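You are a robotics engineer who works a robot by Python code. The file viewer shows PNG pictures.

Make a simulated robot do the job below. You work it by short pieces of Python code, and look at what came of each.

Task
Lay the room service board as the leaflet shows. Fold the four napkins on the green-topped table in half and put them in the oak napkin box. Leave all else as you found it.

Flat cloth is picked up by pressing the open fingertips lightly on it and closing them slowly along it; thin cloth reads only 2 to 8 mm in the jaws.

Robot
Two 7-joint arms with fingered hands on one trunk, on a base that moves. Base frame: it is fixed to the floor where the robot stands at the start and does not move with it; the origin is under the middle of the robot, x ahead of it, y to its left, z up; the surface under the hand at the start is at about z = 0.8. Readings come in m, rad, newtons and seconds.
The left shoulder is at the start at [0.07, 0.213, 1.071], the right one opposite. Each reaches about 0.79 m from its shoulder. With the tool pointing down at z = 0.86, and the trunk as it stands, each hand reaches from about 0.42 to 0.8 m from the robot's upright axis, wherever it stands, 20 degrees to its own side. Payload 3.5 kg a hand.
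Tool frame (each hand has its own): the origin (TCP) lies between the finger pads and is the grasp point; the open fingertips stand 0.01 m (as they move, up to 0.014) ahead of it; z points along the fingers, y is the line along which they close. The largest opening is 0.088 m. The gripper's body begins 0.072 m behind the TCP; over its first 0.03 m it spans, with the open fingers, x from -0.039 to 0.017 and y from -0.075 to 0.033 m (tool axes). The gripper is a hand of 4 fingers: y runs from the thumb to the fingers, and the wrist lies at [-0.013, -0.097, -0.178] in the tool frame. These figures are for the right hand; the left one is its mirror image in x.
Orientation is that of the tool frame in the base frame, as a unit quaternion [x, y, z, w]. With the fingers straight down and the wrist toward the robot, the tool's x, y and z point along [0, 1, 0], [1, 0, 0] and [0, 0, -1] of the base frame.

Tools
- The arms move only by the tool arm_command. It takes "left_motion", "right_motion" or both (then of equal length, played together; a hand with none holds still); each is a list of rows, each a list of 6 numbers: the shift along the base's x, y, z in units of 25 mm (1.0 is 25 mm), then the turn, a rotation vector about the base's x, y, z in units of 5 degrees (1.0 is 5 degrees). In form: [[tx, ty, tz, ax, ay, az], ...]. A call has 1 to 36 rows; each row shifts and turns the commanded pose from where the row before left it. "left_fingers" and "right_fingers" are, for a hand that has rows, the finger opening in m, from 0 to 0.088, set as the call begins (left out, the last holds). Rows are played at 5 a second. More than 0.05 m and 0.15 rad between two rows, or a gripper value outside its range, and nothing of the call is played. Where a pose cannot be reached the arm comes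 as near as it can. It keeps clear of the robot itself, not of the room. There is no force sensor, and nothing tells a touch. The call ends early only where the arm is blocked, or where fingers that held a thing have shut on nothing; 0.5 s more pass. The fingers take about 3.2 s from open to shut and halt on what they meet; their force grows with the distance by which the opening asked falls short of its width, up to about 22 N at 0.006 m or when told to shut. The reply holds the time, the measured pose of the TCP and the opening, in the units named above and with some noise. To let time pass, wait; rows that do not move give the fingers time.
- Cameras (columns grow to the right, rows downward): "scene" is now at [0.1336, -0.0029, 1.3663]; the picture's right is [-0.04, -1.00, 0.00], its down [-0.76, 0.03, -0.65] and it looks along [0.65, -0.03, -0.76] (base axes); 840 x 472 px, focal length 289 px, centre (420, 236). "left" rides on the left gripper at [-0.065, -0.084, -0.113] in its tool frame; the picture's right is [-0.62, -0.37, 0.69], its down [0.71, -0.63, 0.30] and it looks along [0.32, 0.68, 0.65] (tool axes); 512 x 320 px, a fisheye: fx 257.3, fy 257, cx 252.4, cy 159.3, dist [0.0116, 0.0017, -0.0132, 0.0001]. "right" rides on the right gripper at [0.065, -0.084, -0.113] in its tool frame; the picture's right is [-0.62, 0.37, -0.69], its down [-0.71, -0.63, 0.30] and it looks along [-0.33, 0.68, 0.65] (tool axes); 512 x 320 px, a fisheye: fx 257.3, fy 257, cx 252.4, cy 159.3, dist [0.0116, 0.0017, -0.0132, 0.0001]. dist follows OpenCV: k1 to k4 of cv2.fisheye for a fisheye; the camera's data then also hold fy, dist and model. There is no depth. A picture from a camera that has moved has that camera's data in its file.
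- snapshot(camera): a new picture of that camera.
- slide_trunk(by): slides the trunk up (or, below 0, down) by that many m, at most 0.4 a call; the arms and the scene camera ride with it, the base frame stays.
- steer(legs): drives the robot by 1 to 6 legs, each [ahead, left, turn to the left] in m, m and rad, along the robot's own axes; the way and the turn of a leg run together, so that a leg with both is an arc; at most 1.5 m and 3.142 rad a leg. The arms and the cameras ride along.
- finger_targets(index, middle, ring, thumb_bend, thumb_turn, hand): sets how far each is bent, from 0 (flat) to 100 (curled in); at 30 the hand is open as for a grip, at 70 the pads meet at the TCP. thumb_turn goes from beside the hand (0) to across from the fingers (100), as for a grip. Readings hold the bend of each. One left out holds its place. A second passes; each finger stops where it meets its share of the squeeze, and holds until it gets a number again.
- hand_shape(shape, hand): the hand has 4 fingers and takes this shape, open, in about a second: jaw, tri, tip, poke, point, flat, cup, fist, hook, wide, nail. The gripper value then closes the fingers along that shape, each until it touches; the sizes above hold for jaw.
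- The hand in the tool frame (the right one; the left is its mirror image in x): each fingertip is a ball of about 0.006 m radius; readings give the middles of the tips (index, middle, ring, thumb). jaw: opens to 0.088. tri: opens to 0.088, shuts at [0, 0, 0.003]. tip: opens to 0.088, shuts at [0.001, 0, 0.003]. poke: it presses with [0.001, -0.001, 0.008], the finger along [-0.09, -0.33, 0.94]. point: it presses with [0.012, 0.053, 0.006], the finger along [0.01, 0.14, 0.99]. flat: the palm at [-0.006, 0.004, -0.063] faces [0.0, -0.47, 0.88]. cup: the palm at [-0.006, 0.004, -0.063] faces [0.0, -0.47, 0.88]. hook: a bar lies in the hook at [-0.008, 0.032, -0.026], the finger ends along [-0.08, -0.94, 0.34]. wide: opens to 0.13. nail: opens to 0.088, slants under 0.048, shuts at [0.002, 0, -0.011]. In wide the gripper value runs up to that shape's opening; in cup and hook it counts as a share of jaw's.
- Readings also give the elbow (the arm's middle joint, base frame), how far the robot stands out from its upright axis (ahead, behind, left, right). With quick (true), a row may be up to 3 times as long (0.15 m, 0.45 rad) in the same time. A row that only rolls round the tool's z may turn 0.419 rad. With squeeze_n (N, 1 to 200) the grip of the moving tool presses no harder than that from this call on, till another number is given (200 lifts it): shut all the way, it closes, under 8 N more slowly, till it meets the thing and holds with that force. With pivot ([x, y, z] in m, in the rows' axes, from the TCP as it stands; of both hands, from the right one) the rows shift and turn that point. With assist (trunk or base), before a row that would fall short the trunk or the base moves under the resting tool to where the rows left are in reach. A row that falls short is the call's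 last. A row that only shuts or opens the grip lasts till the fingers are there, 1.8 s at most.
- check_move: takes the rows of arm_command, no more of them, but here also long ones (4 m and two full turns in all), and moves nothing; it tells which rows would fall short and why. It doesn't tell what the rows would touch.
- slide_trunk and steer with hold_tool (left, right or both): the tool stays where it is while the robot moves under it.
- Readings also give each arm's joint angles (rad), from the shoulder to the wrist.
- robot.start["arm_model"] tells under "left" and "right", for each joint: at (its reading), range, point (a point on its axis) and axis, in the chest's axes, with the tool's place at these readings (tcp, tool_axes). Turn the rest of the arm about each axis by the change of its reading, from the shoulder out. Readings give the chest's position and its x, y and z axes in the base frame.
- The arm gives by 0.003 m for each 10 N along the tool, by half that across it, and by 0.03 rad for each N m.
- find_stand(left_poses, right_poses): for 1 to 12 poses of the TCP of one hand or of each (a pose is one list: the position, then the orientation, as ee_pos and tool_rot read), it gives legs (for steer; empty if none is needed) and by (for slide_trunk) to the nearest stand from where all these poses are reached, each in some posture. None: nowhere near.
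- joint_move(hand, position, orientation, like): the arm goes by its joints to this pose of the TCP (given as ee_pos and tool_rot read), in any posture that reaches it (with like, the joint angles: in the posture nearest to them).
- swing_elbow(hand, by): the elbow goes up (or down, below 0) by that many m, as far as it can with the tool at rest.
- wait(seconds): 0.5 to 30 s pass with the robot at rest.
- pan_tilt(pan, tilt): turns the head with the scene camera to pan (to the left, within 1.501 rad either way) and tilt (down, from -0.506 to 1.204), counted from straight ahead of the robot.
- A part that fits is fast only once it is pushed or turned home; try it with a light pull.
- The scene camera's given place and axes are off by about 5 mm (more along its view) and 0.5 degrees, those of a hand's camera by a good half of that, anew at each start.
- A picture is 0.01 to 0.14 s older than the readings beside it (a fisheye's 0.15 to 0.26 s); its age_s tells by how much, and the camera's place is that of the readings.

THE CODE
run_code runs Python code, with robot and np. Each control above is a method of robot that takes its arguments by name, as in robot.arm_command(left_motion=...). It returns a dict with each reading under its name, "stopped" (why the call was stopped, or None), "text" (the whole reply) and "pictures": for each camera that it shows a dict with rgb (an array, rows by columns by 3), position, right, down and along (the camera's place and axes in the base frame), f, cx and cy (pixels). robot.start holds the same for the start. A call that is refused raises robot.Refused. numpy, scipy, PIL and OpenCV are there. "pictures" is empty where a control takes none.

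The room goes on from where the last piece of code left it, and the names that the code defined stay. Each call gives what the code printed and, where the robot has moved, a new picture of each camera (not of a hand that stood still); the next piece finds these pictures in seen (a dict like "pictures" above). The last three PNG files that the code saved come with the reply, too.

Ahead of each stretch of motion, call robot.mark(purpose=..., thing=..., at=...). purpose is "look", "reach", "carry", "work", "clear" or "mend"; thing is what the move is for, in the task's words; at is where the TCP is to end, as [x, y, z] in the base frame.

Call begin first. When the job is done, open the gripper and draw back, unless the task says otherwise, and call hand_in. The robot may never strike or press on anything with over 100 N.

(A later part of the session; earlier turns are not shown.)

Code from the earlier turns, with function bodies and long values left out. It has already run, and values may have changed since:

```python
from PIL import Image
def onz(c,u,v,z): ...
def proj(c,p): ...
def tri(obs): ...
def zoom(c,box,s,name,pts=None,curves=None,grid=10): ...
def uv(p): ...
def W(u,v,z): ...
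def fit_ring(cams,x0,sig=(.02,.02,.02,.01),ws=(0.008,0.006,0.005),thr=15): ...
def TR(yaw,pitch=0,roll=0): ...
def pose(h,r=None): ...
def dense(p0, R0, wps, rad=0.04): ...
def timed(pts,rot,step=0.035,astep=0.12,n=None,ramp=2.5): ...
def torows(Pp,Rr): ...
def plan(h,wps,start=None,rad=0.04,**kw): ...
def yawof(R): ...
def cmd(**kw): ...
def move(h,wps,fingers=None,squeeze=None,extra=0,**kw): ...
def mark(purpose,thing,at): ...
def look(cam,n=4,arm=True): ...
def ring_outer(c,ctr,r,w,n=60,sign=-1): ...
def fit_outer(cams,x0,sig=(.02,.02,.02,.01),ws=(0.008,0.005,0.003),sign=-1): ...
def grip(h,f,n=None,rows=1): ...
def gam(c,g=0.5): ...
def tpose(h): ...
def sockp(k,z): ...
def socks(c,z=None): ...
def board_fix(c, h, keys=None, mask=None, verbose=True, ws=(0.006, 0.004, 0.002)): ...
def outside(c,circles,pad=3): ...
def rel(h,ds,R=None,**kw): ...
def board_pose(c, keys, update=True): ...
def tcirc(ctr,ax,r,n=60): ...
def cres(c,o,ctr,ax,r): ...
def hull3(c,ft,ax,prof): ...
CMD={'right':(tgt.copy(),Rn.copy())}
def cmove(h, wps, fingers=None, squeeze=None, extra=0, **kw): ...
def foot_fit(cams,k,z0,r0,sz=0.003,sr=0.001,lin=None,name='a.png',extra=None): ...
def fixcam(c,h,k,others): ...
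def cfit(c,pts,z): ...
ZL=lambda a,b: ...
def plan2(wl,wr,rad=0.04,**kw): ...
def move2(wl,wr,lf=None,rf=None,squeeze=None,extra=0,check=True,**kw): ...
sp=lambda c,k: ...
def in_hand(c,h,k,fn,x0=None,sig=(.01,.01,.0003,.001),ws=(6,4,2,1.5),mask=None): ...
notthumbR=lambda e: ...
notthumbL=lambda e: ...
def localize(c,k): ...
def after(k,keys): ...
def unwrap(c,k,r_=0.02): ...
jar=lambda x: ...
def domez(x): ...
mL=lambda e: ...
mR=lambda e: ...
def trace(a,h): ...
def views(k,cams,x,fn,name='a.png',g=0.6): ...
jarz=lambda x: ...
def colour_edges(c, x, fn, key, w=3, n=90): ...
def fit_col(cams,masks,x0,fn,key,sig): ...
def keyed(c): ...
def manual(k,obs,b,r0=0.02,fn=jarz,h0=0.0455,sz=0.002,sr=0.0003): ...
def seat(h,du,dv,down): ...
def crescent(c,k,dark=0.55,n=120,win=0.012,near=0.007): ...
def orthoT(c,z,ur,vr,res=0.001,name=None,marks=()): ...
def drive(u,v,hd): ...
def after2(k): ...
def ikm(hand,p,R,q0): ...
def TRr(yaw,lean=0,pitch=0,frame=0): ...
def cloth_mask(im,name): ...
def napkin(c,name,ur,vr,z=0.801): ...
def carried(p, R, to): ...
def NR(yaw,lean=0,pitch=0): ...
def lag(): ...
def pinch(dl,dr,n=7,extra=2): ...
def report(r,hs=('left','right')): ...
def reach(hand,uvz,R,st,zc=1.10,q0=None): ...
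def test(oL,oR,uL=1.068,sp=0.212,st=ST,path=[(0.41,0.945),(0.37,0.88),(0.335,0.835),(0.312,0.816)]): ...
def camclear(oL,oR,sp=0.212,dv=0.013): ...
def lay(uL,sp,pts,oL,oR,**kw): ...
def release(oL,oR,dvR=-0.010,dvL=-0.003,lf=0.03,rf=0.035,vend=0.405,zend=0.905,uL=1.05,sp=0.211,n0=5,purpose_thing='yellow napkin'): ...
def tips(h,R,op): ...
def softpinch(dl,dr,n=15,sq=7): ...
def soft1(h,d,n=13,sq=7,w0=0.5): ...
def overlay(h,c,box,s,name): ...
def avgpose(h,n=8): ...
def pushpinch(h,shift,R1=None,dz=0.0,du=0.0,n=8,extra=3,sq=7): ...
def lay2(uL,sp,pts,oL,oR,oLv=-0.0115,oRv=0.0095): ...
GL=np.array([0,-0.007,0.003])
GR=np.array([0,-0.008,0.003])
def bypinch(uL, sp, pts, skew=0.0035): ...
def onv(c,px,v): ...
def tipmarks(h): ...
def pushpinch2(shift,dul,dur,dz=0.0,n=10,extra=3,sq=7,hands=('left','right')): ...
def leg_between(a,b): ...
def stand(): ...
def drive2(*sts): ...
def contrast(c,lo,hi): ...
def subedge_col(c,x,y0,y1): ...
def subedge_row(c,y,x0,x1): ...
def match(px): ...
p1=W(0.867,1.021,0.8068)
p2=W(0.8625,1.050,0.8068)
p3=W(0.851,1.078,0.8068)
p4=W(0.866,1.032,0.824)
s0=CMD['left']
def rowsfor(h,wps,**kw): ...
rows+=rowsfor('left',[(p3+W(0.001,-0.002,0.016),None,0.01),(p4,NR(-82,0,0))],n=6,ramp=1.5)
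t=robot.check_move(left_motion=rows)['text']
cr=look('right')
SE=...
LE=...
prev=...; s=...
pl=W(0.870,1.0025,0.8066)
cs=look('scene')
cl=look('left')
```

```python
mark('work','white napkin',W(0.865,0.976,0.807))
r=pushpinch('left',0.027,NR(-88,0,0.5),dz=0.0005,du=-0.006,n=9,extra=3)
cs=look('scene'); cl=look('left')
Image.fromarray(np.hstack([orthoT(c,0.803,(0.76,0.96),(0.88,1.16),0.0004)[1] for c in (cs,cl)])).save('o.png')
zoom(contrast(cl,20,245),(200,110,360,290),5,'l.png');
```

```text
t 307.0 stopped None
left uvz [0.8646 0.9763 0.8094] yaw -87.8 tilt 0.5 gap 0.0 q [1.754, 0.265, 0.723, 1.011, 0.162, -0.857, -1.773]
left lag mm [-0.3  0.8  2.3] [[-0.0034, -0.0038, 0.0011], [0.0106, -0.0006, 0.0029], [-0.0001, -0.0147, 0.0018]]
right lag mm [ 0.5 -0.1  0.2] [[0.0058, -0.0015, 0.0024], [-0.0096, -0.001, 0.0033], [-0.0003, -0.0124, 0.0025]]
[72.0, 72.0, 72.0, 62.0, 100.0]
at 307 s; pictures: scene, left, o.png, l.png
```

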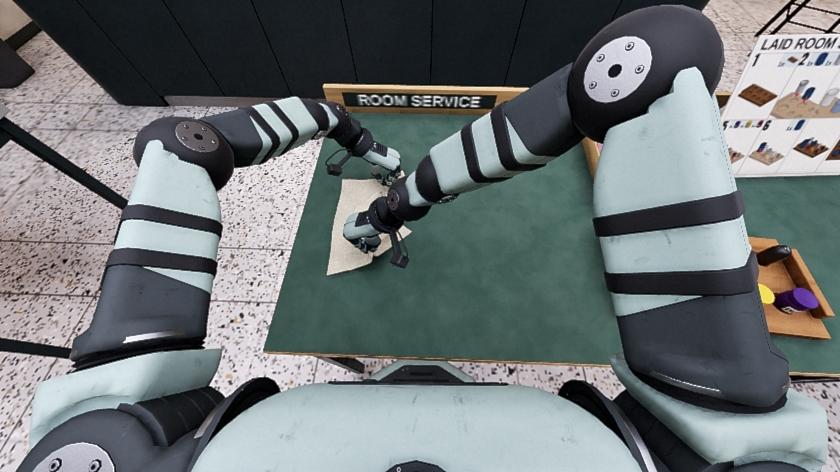

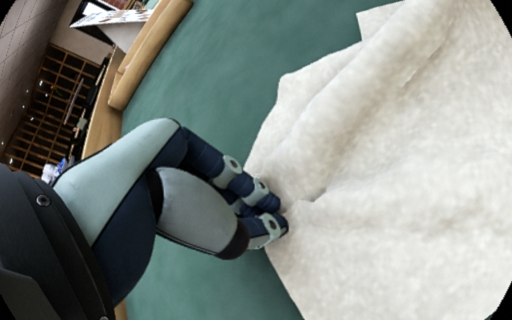

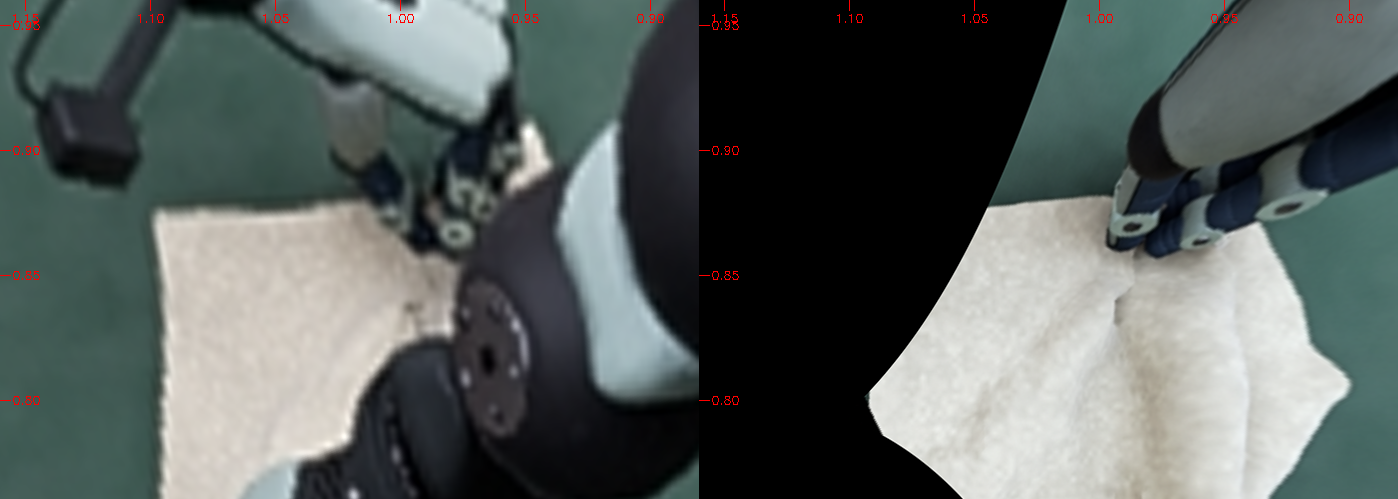

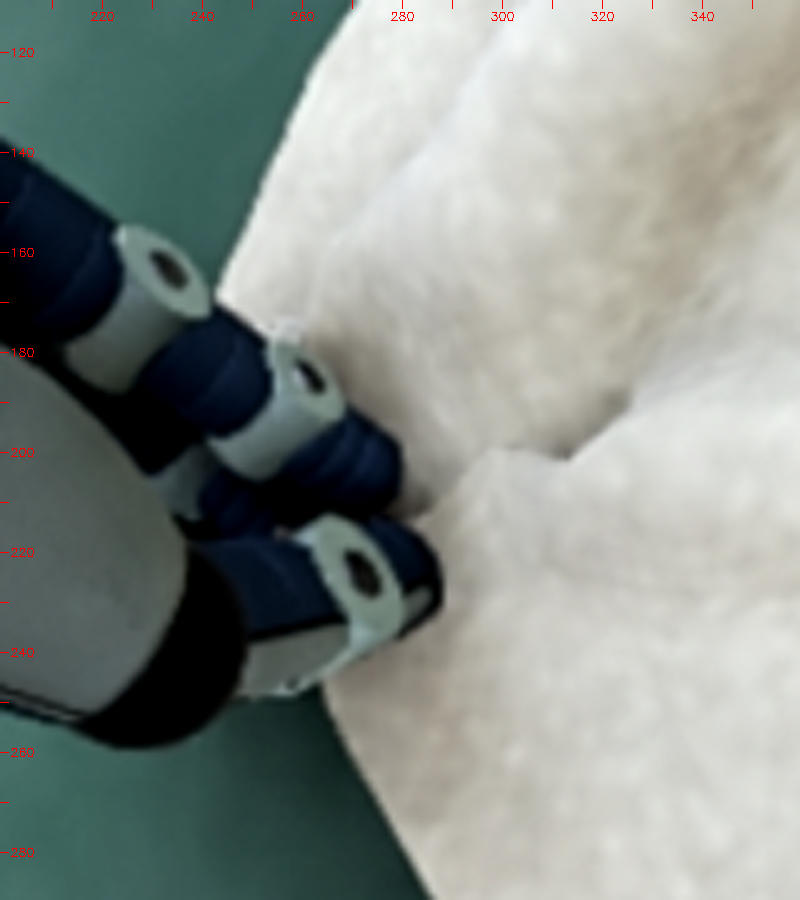

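```python
p1=CMD['left'][0]; p2=W(0.865,1.008,0.807); p3=W(0.859,1.038,0.807); p4=W(0.868,1.016,0.822)
mark('mend','white napkin',p3)
s0=CMD['left']
rows=rowsfor('left',[(p2,NR(-82,0,0),0.02),(p3,NR(-76,0,0))],n=9,ramp=1.5)
r=cmd(left_motion=rows); lag()
rows=rowsfor('left',[(p3+W(0.0,0.0,0.014),None,0.006),(p4,NR(-84,0,-1))],n=7,ramp=1.5)
r=cmd(left_motion=rows+[[0]*6],left_fingers=0.042); lag()
cs=look('scene',8); cl=look('left',8)
Image.fromarray(np.hstack([orthoT(c,0.801,(0.76,0.96),(0.88,1.18),0.0004)[1] for c in (cs,cl)])).save('o.png')
zoom(contrast(cs,40,250),(310,160,415,200),12,'s.png',grid=5); zoom(contrast(cl,60,245),(215,0,512,320),3,'l.png');
```

```text
t 309.2 stopped None
left uvz [0.8581 1.0378 0.8089] yaw -76.0 tilt 0.1 gap 0.0004 q [1.806, 0.461, 0.74, 1.192, 0.232, -0.696, -1.751]
left lag mm [-0.9 -0.2  1.9] [[-0.0053, -0.0011, 0.0018], [0.0092, -0.0028, 0.0011], [0.0003, -0.0097, 0.0012]]
right lag mm [ 0.7 -0.2  0. ] [[0.0058, -0.0015, 0.0024], [-0.0096, -0.001, 0.0033], [-0.0003, -0.0124, 0.0025]]
t 311.0 stopped None
left uvz [0.8671 1.0163 0.8227] yaw -84.0 tilt 1.0 gap 0.041 q [1.805, 0.347, 0.716, 1.058, 0.22, -0.853, -1.791]
left lag mm [-0.9  0.3  0.7] [[-0.0045, 0.0266, 0.0035], [0.0086, 0.0273, 0.003], [-0.0009, -0.028, 0.0034]]
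right lag mm [ 0.7 -0.2  0. ] [[0.0058, -0.0015, 0.0024], [-0.0096, -0.001, 0.0033], [-0.0003, -0.0124, 0.0025]]
at 311 s; pictures: scene, left, o.png, s.png, l.png
```

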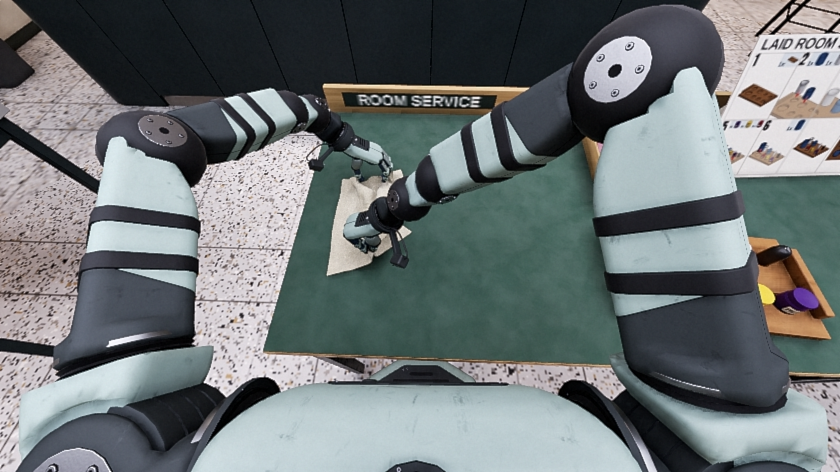

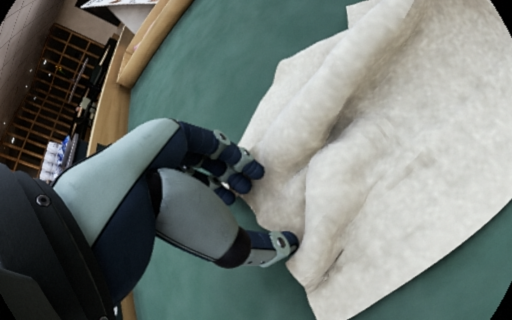

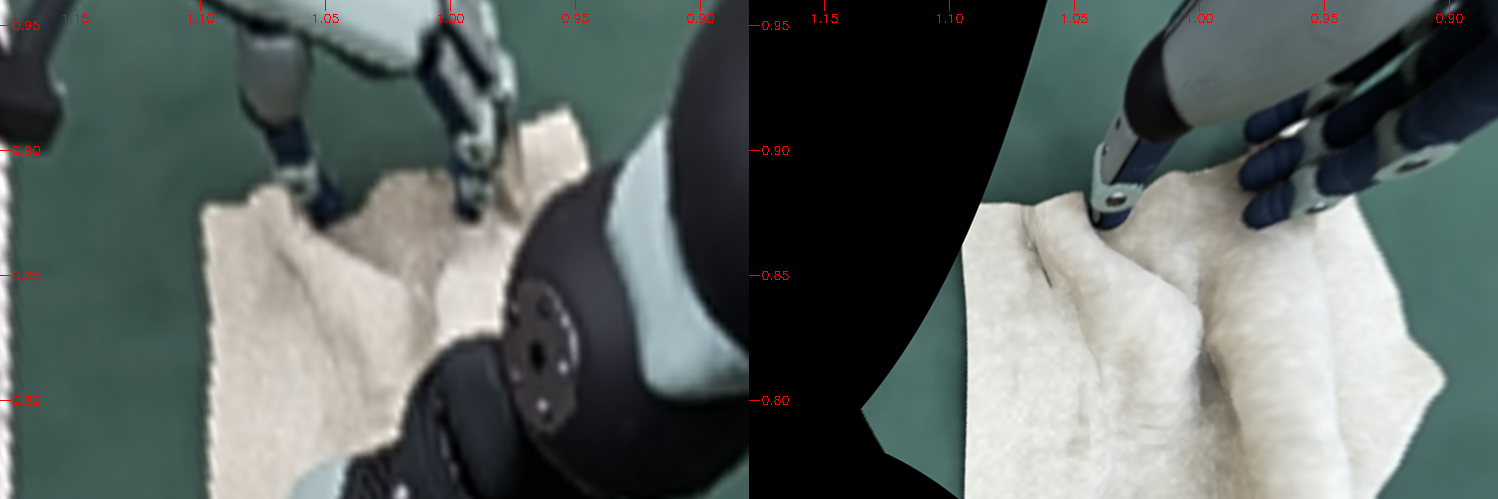

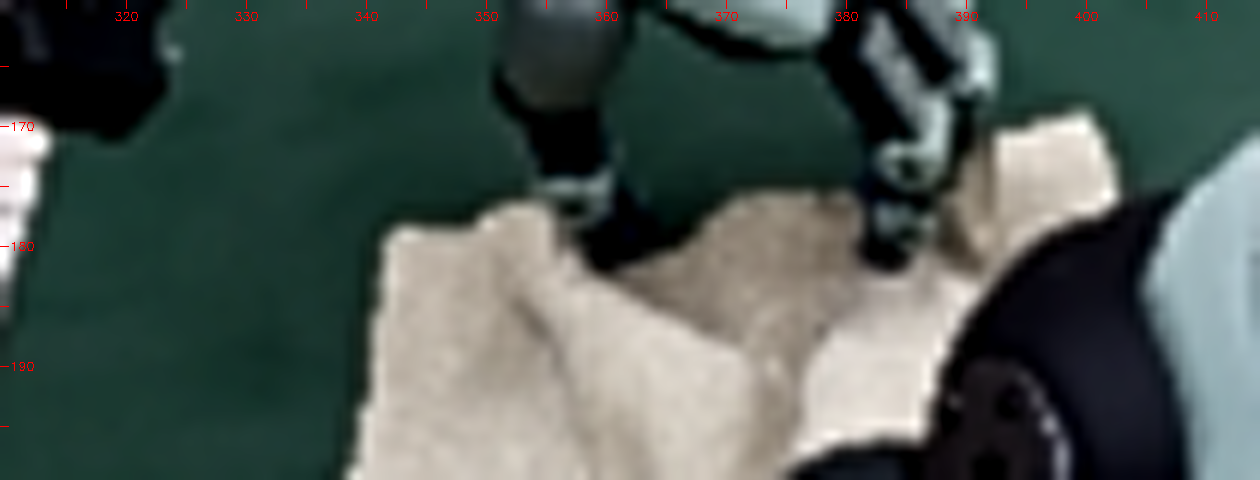

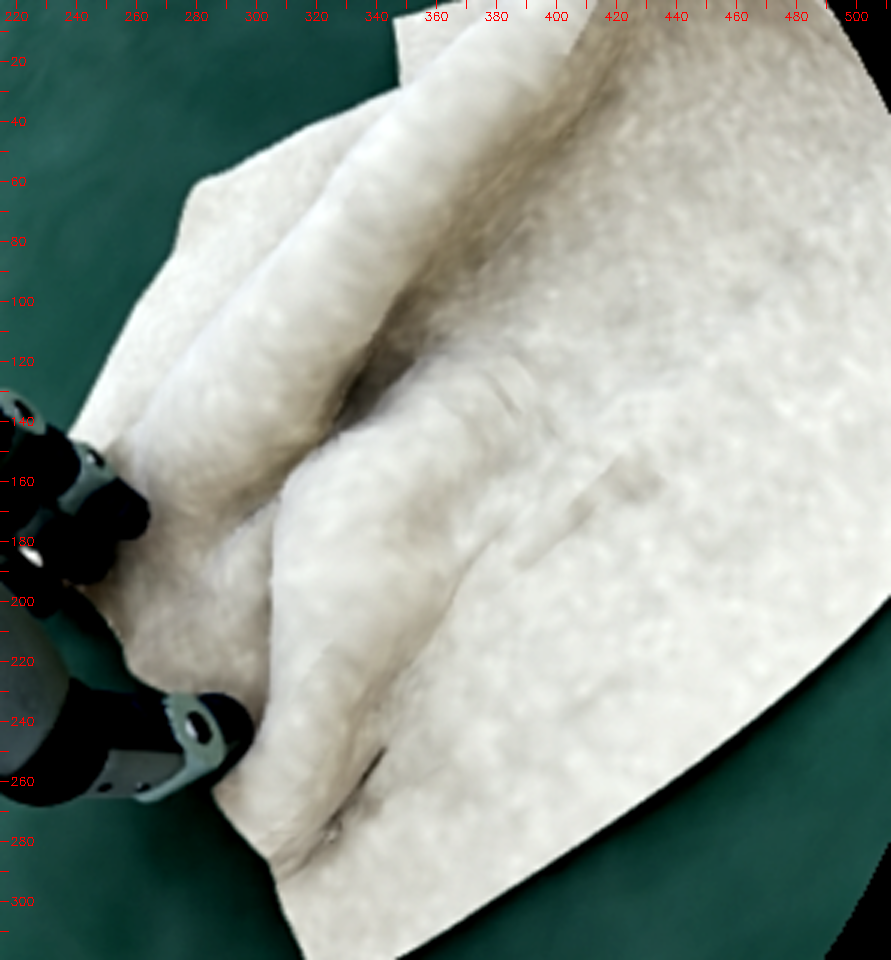

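```python
pl=W(0.8655,1.0158,0.8068)
mark('mend','white napkin',pl)
r=cmove('left',[(pl,NR(-81,0,-1.3))],fingers=0.033,n=4,extra=1); lag()
cs=look('scene',8); cl=look('left',8)
Image.fromarray(np.hstack([orthoT(c,0.803,(0.76,0.96),(0.88,1.16),0.0004)[1] for c in (cs,cl)])).save('o.png')
zoom(contrast(cl,20,245),(200,110,380,320),5,'l.png');
```

```text
t 312.3 stopped None
left uvz [0.8645 1.0152 0.8096] yaw -80.9 tilt 1.3 gap 0.0325 q [1.789, 0.36, 0.723, 1.091, 0.22, -0.782, -1.759]
left lag mm [-1.  -0.6  2.8] [[-0.0046, 0.0217, 0.0033], [0.0095, 0.0223, 0.0032], [0.0001, -0.0229, 0.0031]]
right lag mm [ 0.5 -0.4  0.1] [[0.0058, -0.0015, 0.0024], [-0.0096, -0.001, 0.0033], [-0.0003, -0.0124, 0.0025]]
at 312 s; pictures: scene, left, o.png, l.png
```

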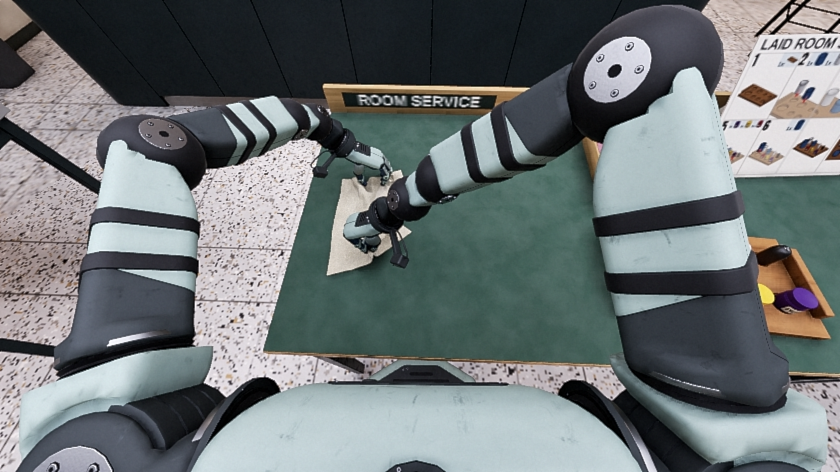

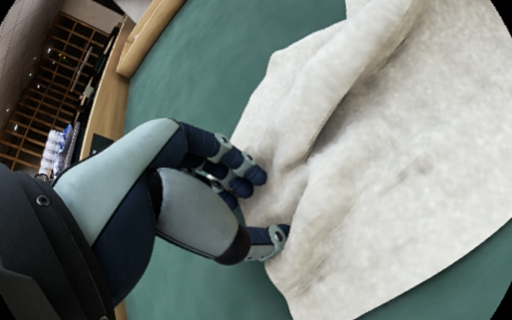

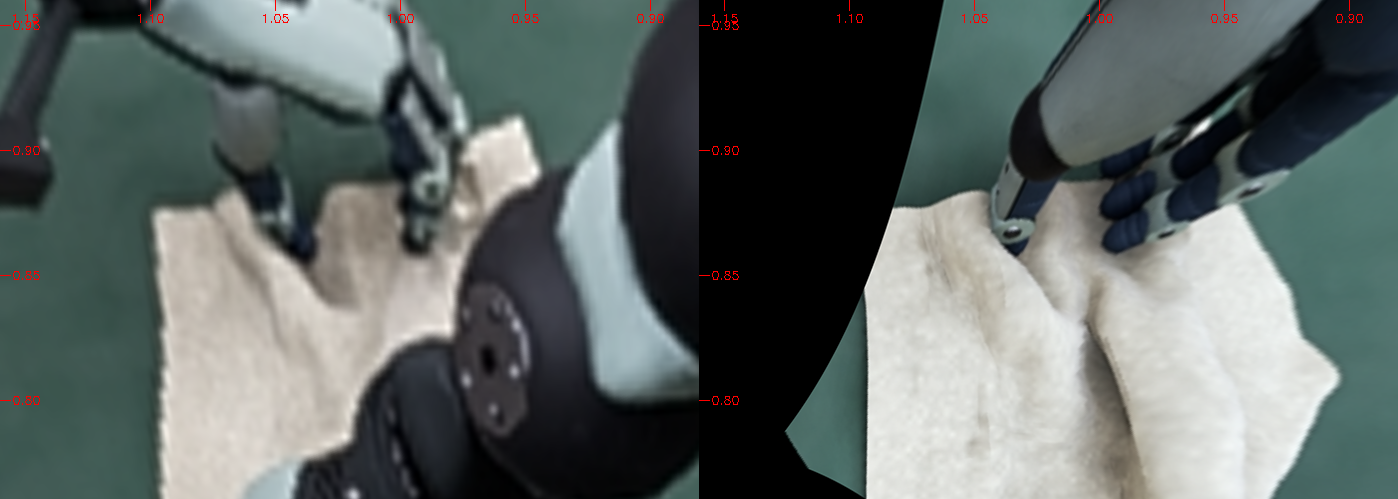

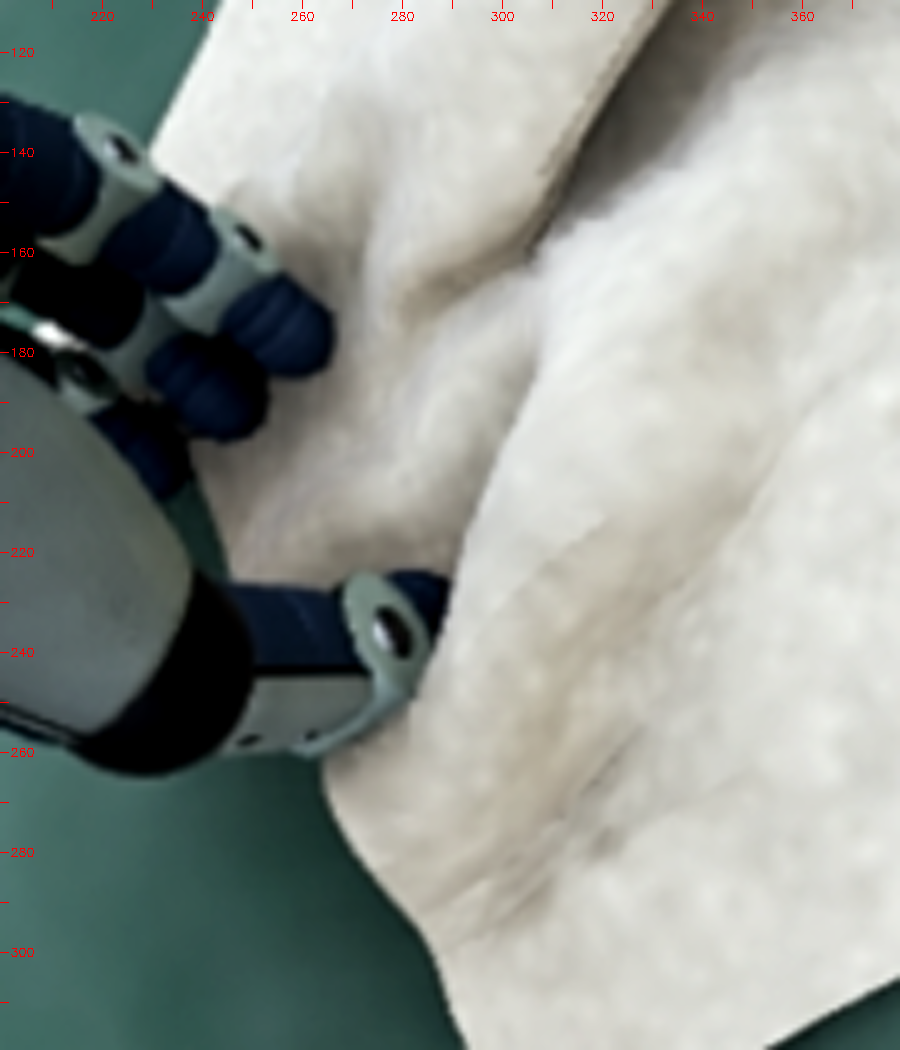

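```python
r=pushpinch('left',0.021,None,dz=0.0004,du=-0.005,n=8,extra=3)
cs=look('scene'); cl=look('left')
Image.fromarray(np.hstack([orthoT(c,0.803,(0.76,0.96),(0.88,1.16),0.0004)[1] for c in (cs,cl)])).save('o.png')
zoom(contrast(cl,20,245),(200,110,380,320),5,'l.png');
```

```text
t 314.9 stopped None
left uvz [0.8631 0.9966 0.8093] yaw -80.9 tilt 1.6 gap 0.0 q [1.791, 0.328, 0.733, 1.107, 0.227, -0.75, -1.73]
left lag mm [-0.6  1.5  2.1] [[-0.005, -0.0005, 0.0027], [0.0087, 0.0002, 0.003], [-0.0005, -0.0115, 0.0032]]
right lag mm [ 0.5 -0.1  0.2] [[0.0058, -0.0015, 0.0024], [-0.0096, -0.001, 0.0033], [-0.0003, -0.0124, 0.0025]]
[71.0, 72.0, 72.0, 66.0, 100.0]
at 315 s; pictures: scene, left, o.png, l.png
```

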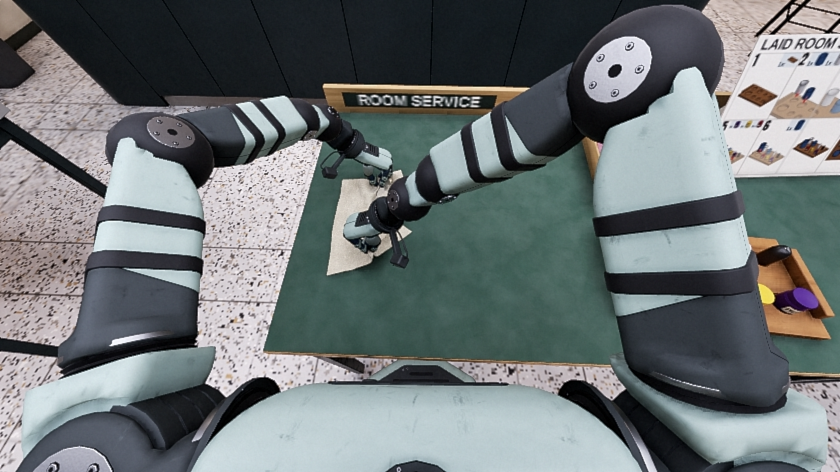

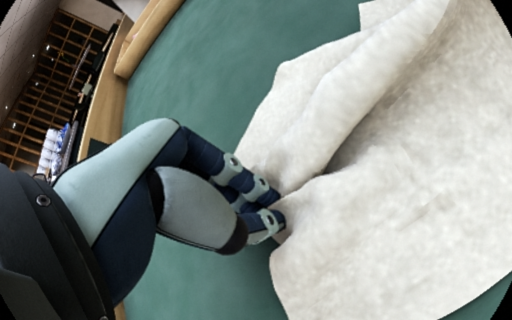

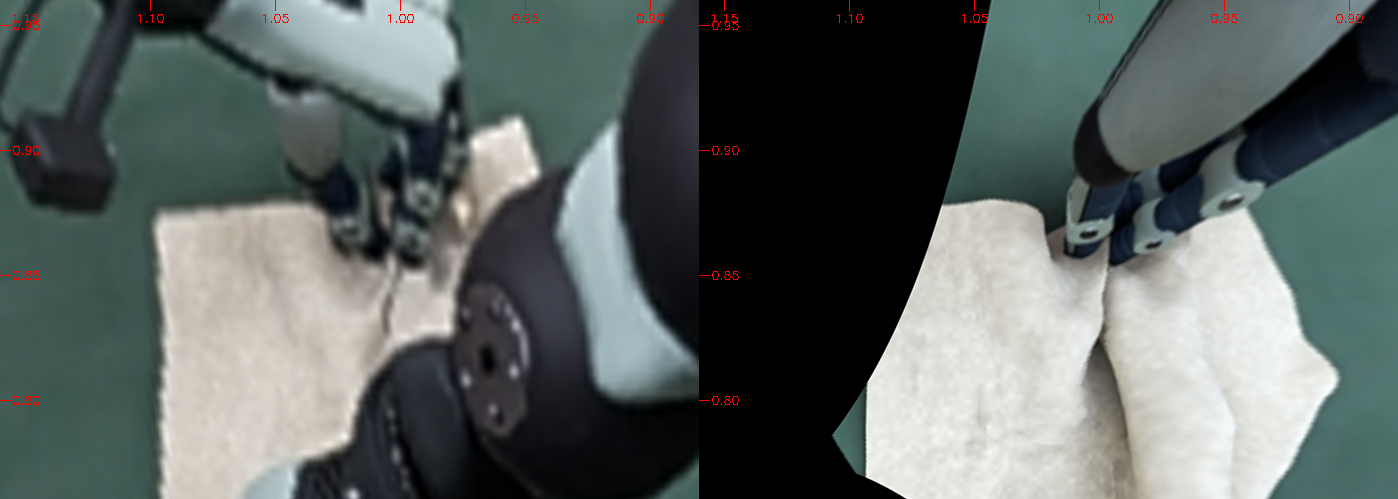

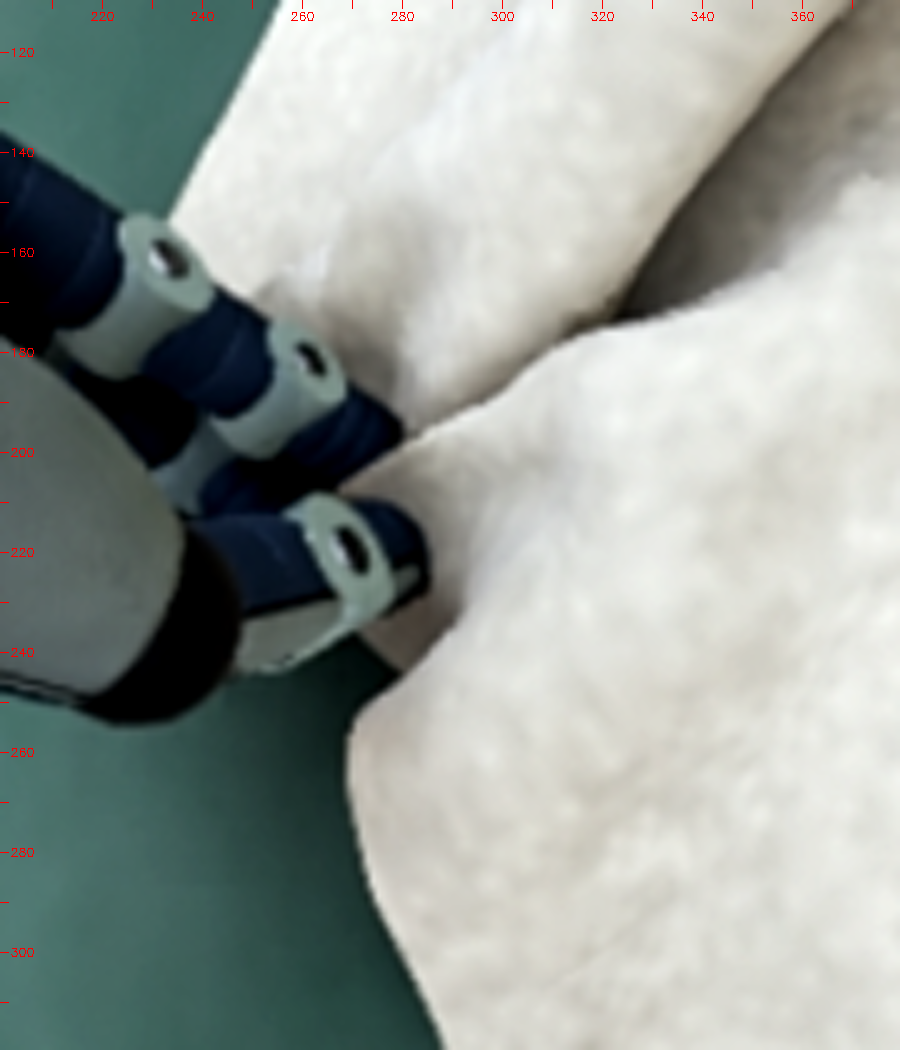

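```python
save=dict(CMD); CMD['left']=(CMD['left'][0]+[0,0,0.002],CMD['left'][1])
RLm,RRm=NR(-78,8,1),NR(86,2,1)
gl=W(0.905,1.035,0.965); gr=W(0.692,1.017,0.965); print(np.linalg.norm(gl-gr))
a=plan2([(CMD['left'][0]+W(0.003,0.002,0.04),None,0.03),(gl-RLm@GL,RLm)],[(CMD['right'][0]+W(0.0,0,0.025),None,0.02),(gr-RRm@GR,RRm)],step=0.016,astep=0.08,ramp=3.5); CMD.update(save)
a['left_motion']=[[0,0,0.001/0.025,0,0,0]]*2+a['left_motion']; a['right_motion']=[[0]*6]*2+a['right_motion']
tl,tr=trace(a,'left'),trace(a,'right'); print(np.linalg.norm(tl-tr,axis=1).round(3)); assert robot.check_move(**a)['text'].startswith('every row')
mark('work','white napkin',gl)
r=cmd(left_fingers=0.0,right_fingers=0.0,squeeze_n=12,**a)
if not r['stopped']: CMD['left']=(gl-RLm@GL,RLm); CMD['right']=(gr-RRm@GR,RRm)
lag()
cs=look('scene'); cl=look('left'); cr=look('right')
zoom(contrast(cs,20,250),(290,110,420,250),6,'s.png'); zoom(cr,(100,150,380,320),4,'r.png'); zoom(cl,(230,0,512,320),3,'l.png')
```

```text
0.2137592103278825
[0.204 0.204 0.204 0.204 0.205 0.205 0.205 0.206 0.207 0.208 0.209 0.211 0.212 0.213 0.213 0.214]
t 318.6 stopped None
left uvz [0.9052 1.0293 0.9691] yaw -77.9 tilt 8.1 gap 0.0 q [2.086, 0.379, 0.714, 1.082, 0.251, -0.887, -1.669]
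right uvz [0.6929 1.0254 0.9678] yaw 85.9 tilt 2.2 gap 0.0 q [2.416, -0.054, 0.792, 1.731, -0.021, -0.351, -0.902]
left lag mm [-0.8  1.1  1. ] [[-0.0078, -0.0035, 0.0022], [0.01, -0.001, 0.0024], [0.0005, -0.0097, 0.0033]]
right lag mm [ 0.5  0.4 -0.3] [[0.0058, -0.0015, 0.0024], [-0.0096, -0.001, 0.0033], [-0.0003, -0.0124, 0.0025]]
at 319 s; pictures: scene, right, left, s.png, r.png, l.png
```

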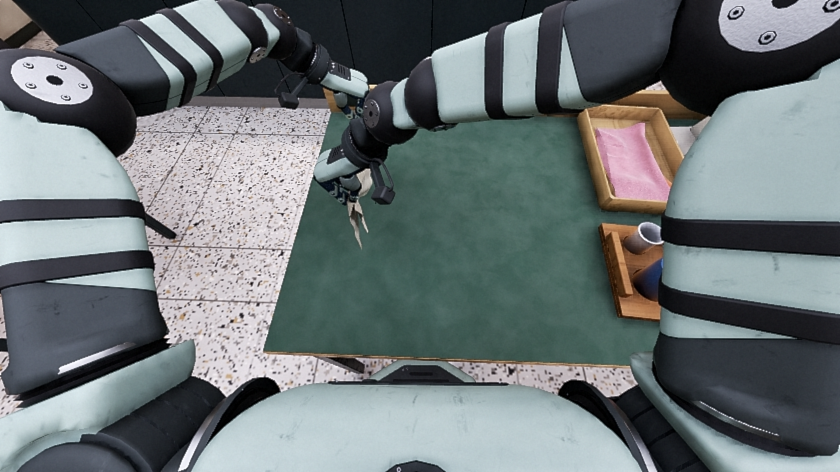

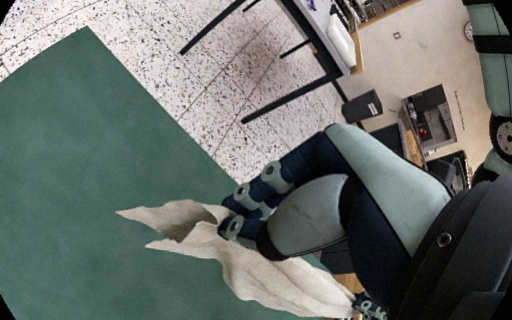

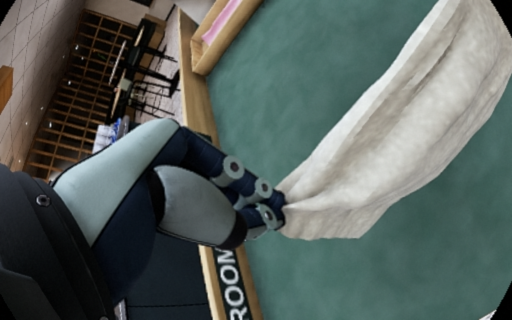

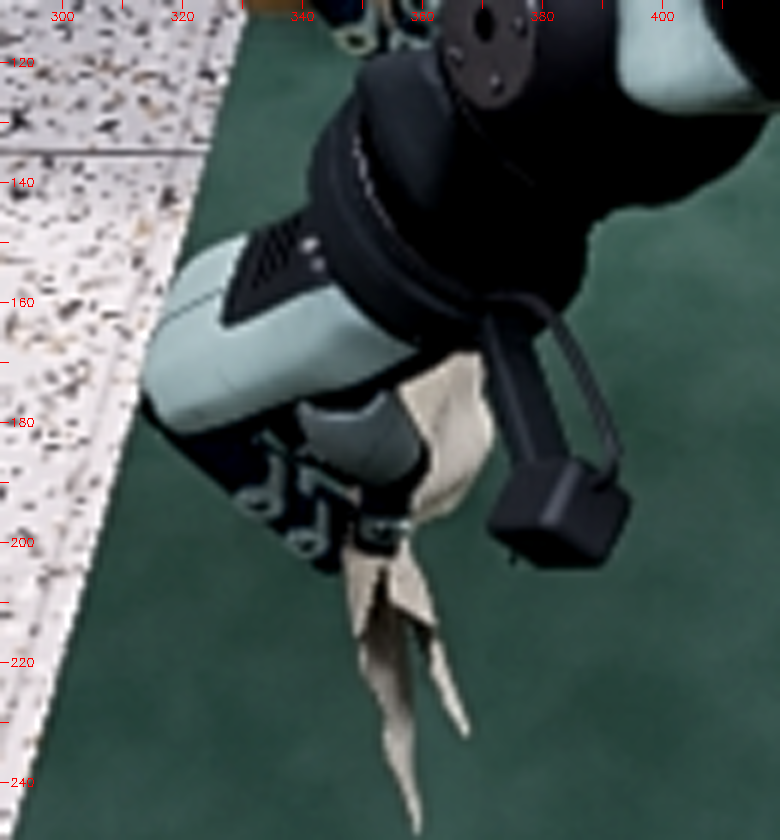

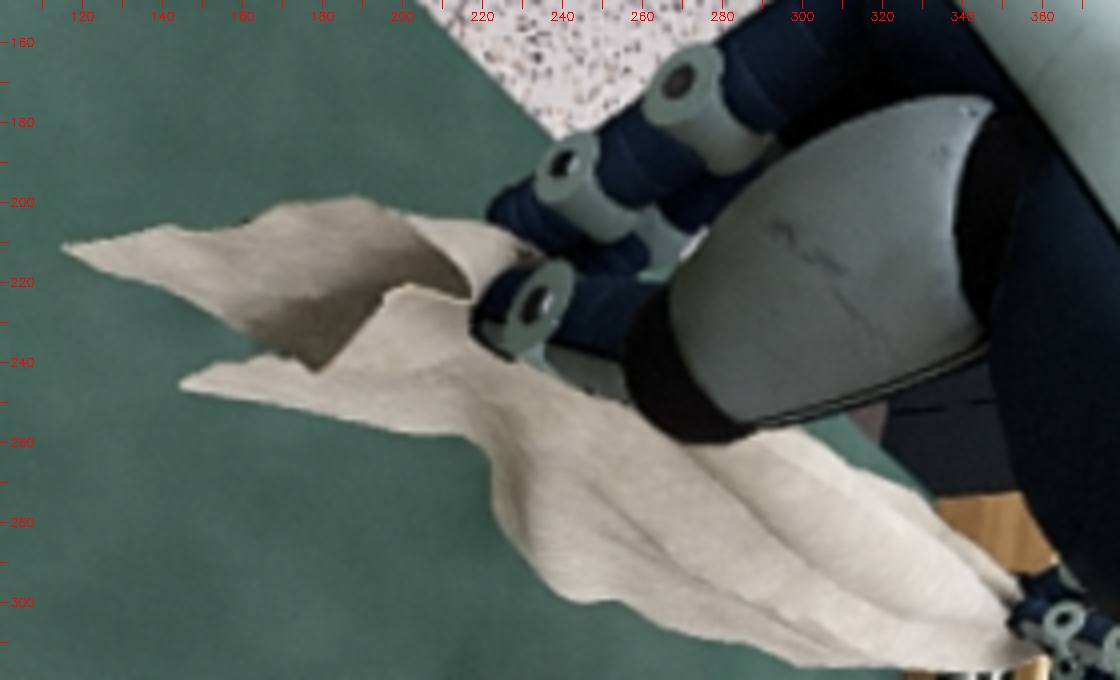

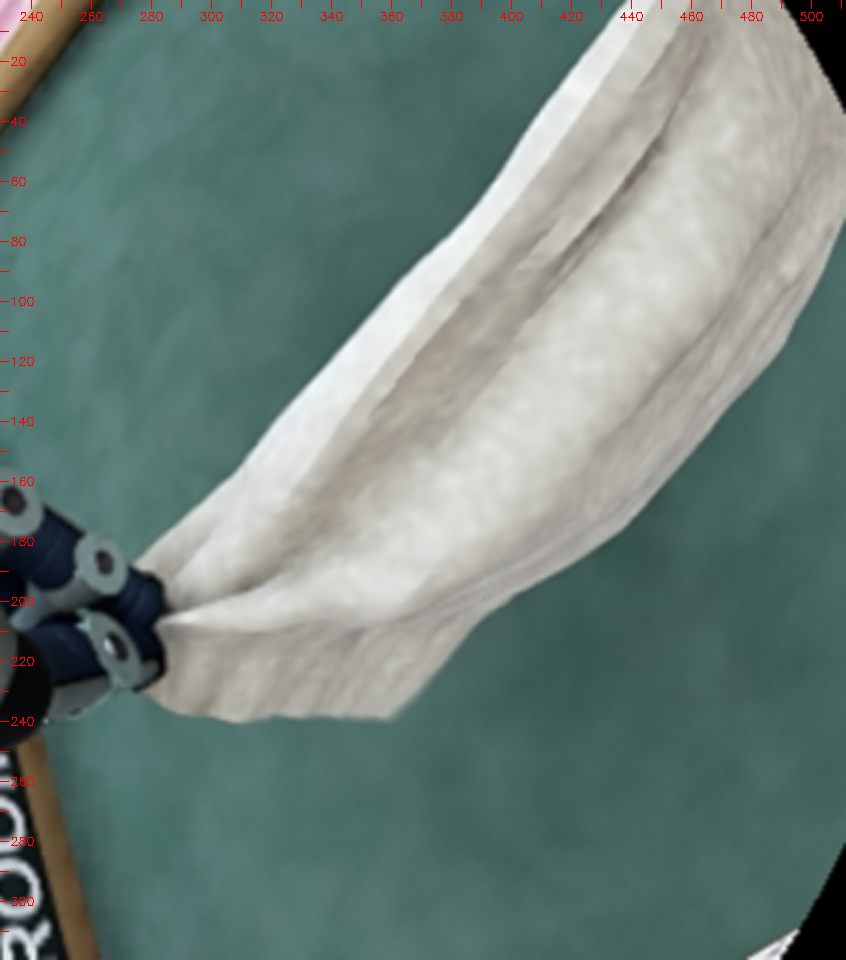

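```python
for nm,a_,b_ in (('near left',(359,248.5),(114.5,211)),('near right',(367.3,232.5),(144,245.5))):
    o=tri([(cs,)+a_,(cr,)+b_]); print(nm,uv(o[0]).round(3),o[0][2].round(3),np.round(o[1],4),'dist to pinch %.3f'%np.linalg.norm(o[0]-gr))
for z in (0.85,0.86,0.87,0.88): P=onz(cl,360.5,239.5,z); print('far left',z,uv(P).round(3),np.linalg.norm(P-gl).round(3))
cs=look('scene',8); cr=look('right',8); cl=look('left',8)
zoom(contrast(cr,60,220),(130,200,400,320),5,'r.png'); zoom(contrast(cs,20,220),(335,150,390,255),10,'s.png'); zoom(contrast(cl,60,245),(260,0,512,260),4,'l.png');
```

```text
near left [0.653 1.012] 0.855 [0.0004 0.0004] dist to pinch 0.117
near right [0.694 1.003] 0.85 [0.0021 0.0021] dist to pinch 0.116
far left 0.85 [0.915 1.049] 0.116
far left 0.86 [0.911 1.052] 0.106
far left 0.87 [0.906 1.054] 0.097
far left 0.88 [0.901 1.056] 0.088
at 319 s; pictures: r.png, s.png, l.png
```

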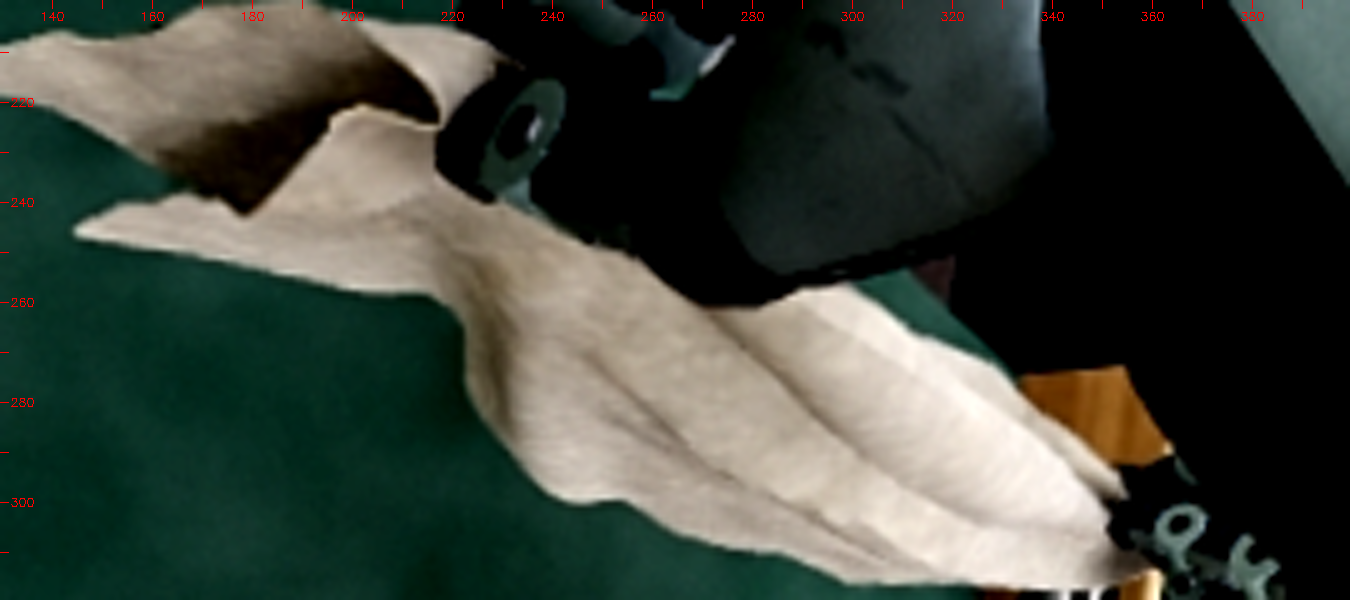

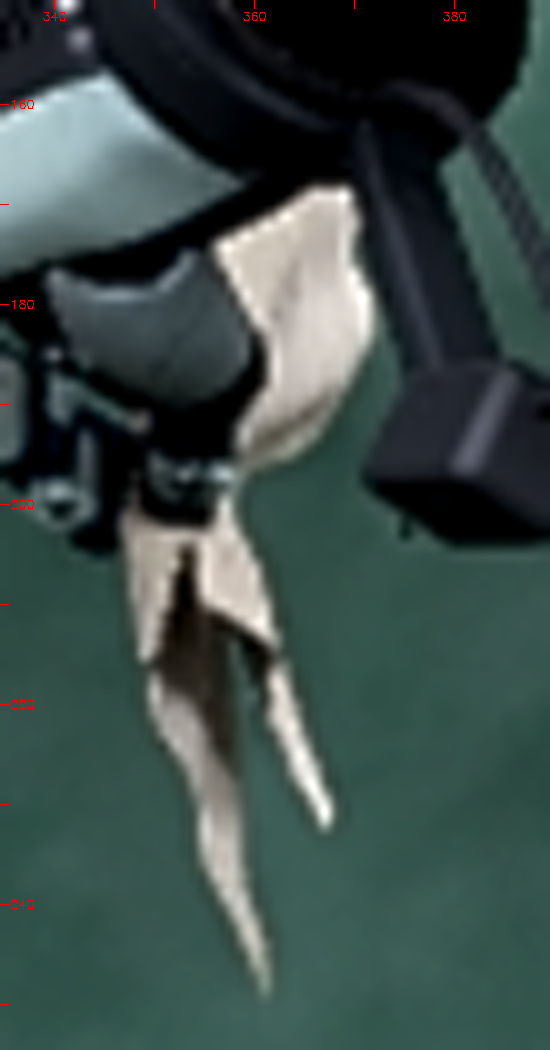

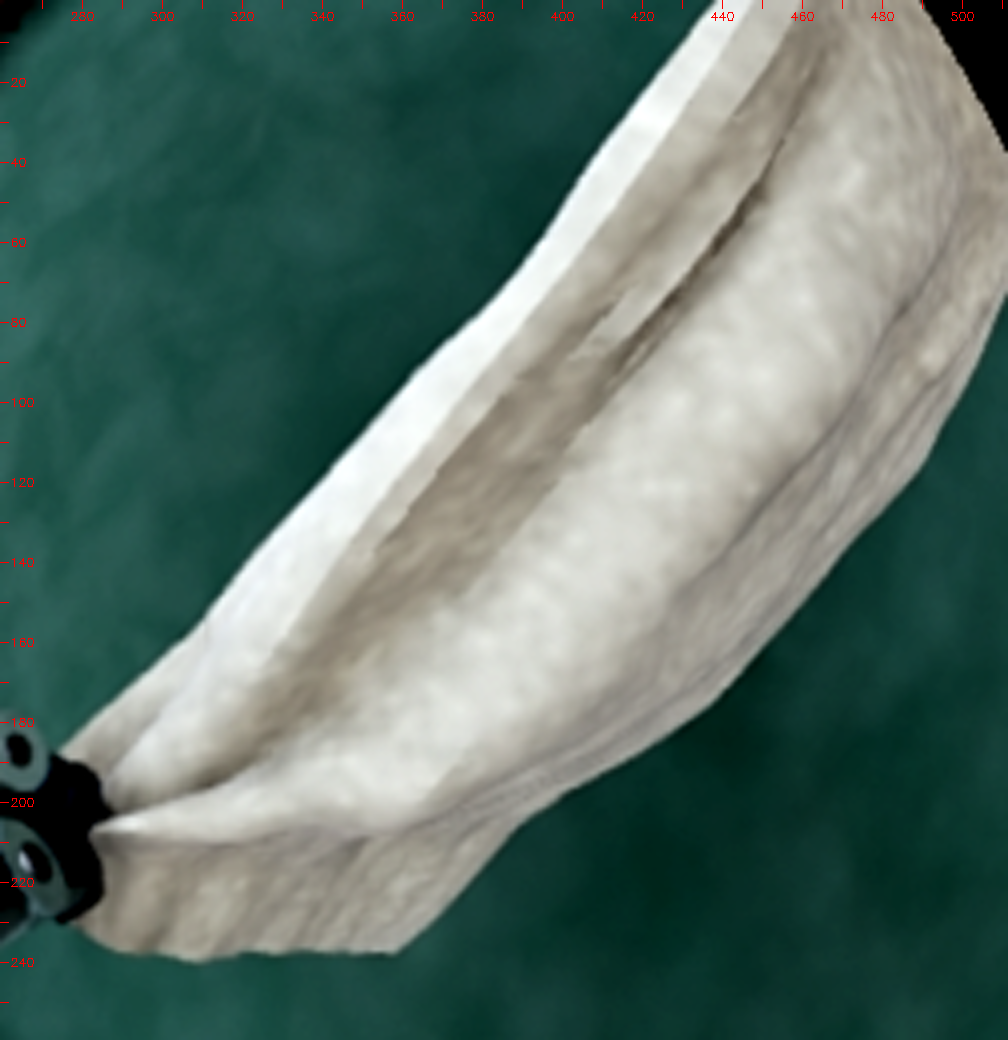

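```python
def line(a,b,n=12): return np.linspace(a,b,n)
A=W(0.67,1.01,0.85);B=W(0.92,1.03,0.85);C=W(0.92,1.035,0.965)
cur=np.vstack([line(A,B),line(B,C)])
zoom(cr,(100,170,400,320),4,'r.png',curves=[proj(cr,cur),proj(cr,line(gl,gr))]); zoom(cl,(230,0,512,320),3,'l.png',curves=[proj(cl,cur),proj(cl,line(gl,gr))]); zoom(cs,(320,100,400,255),6,'s.png',curves=[proj(cs,cur),proj(cs,line(gl,gr))]);
o=tri([(cs,371.5,181),(cr,243,299.5)]); print(uv(o[0]),o)
```

```text
[0.823  1.0098] (array([1.1309, 0.6466, 0.8597]), [np.float64(0.002417360205181488), np.float64(0.002417360205181416)])
at 319 s; pictures: r.png, l.png, s.png
```

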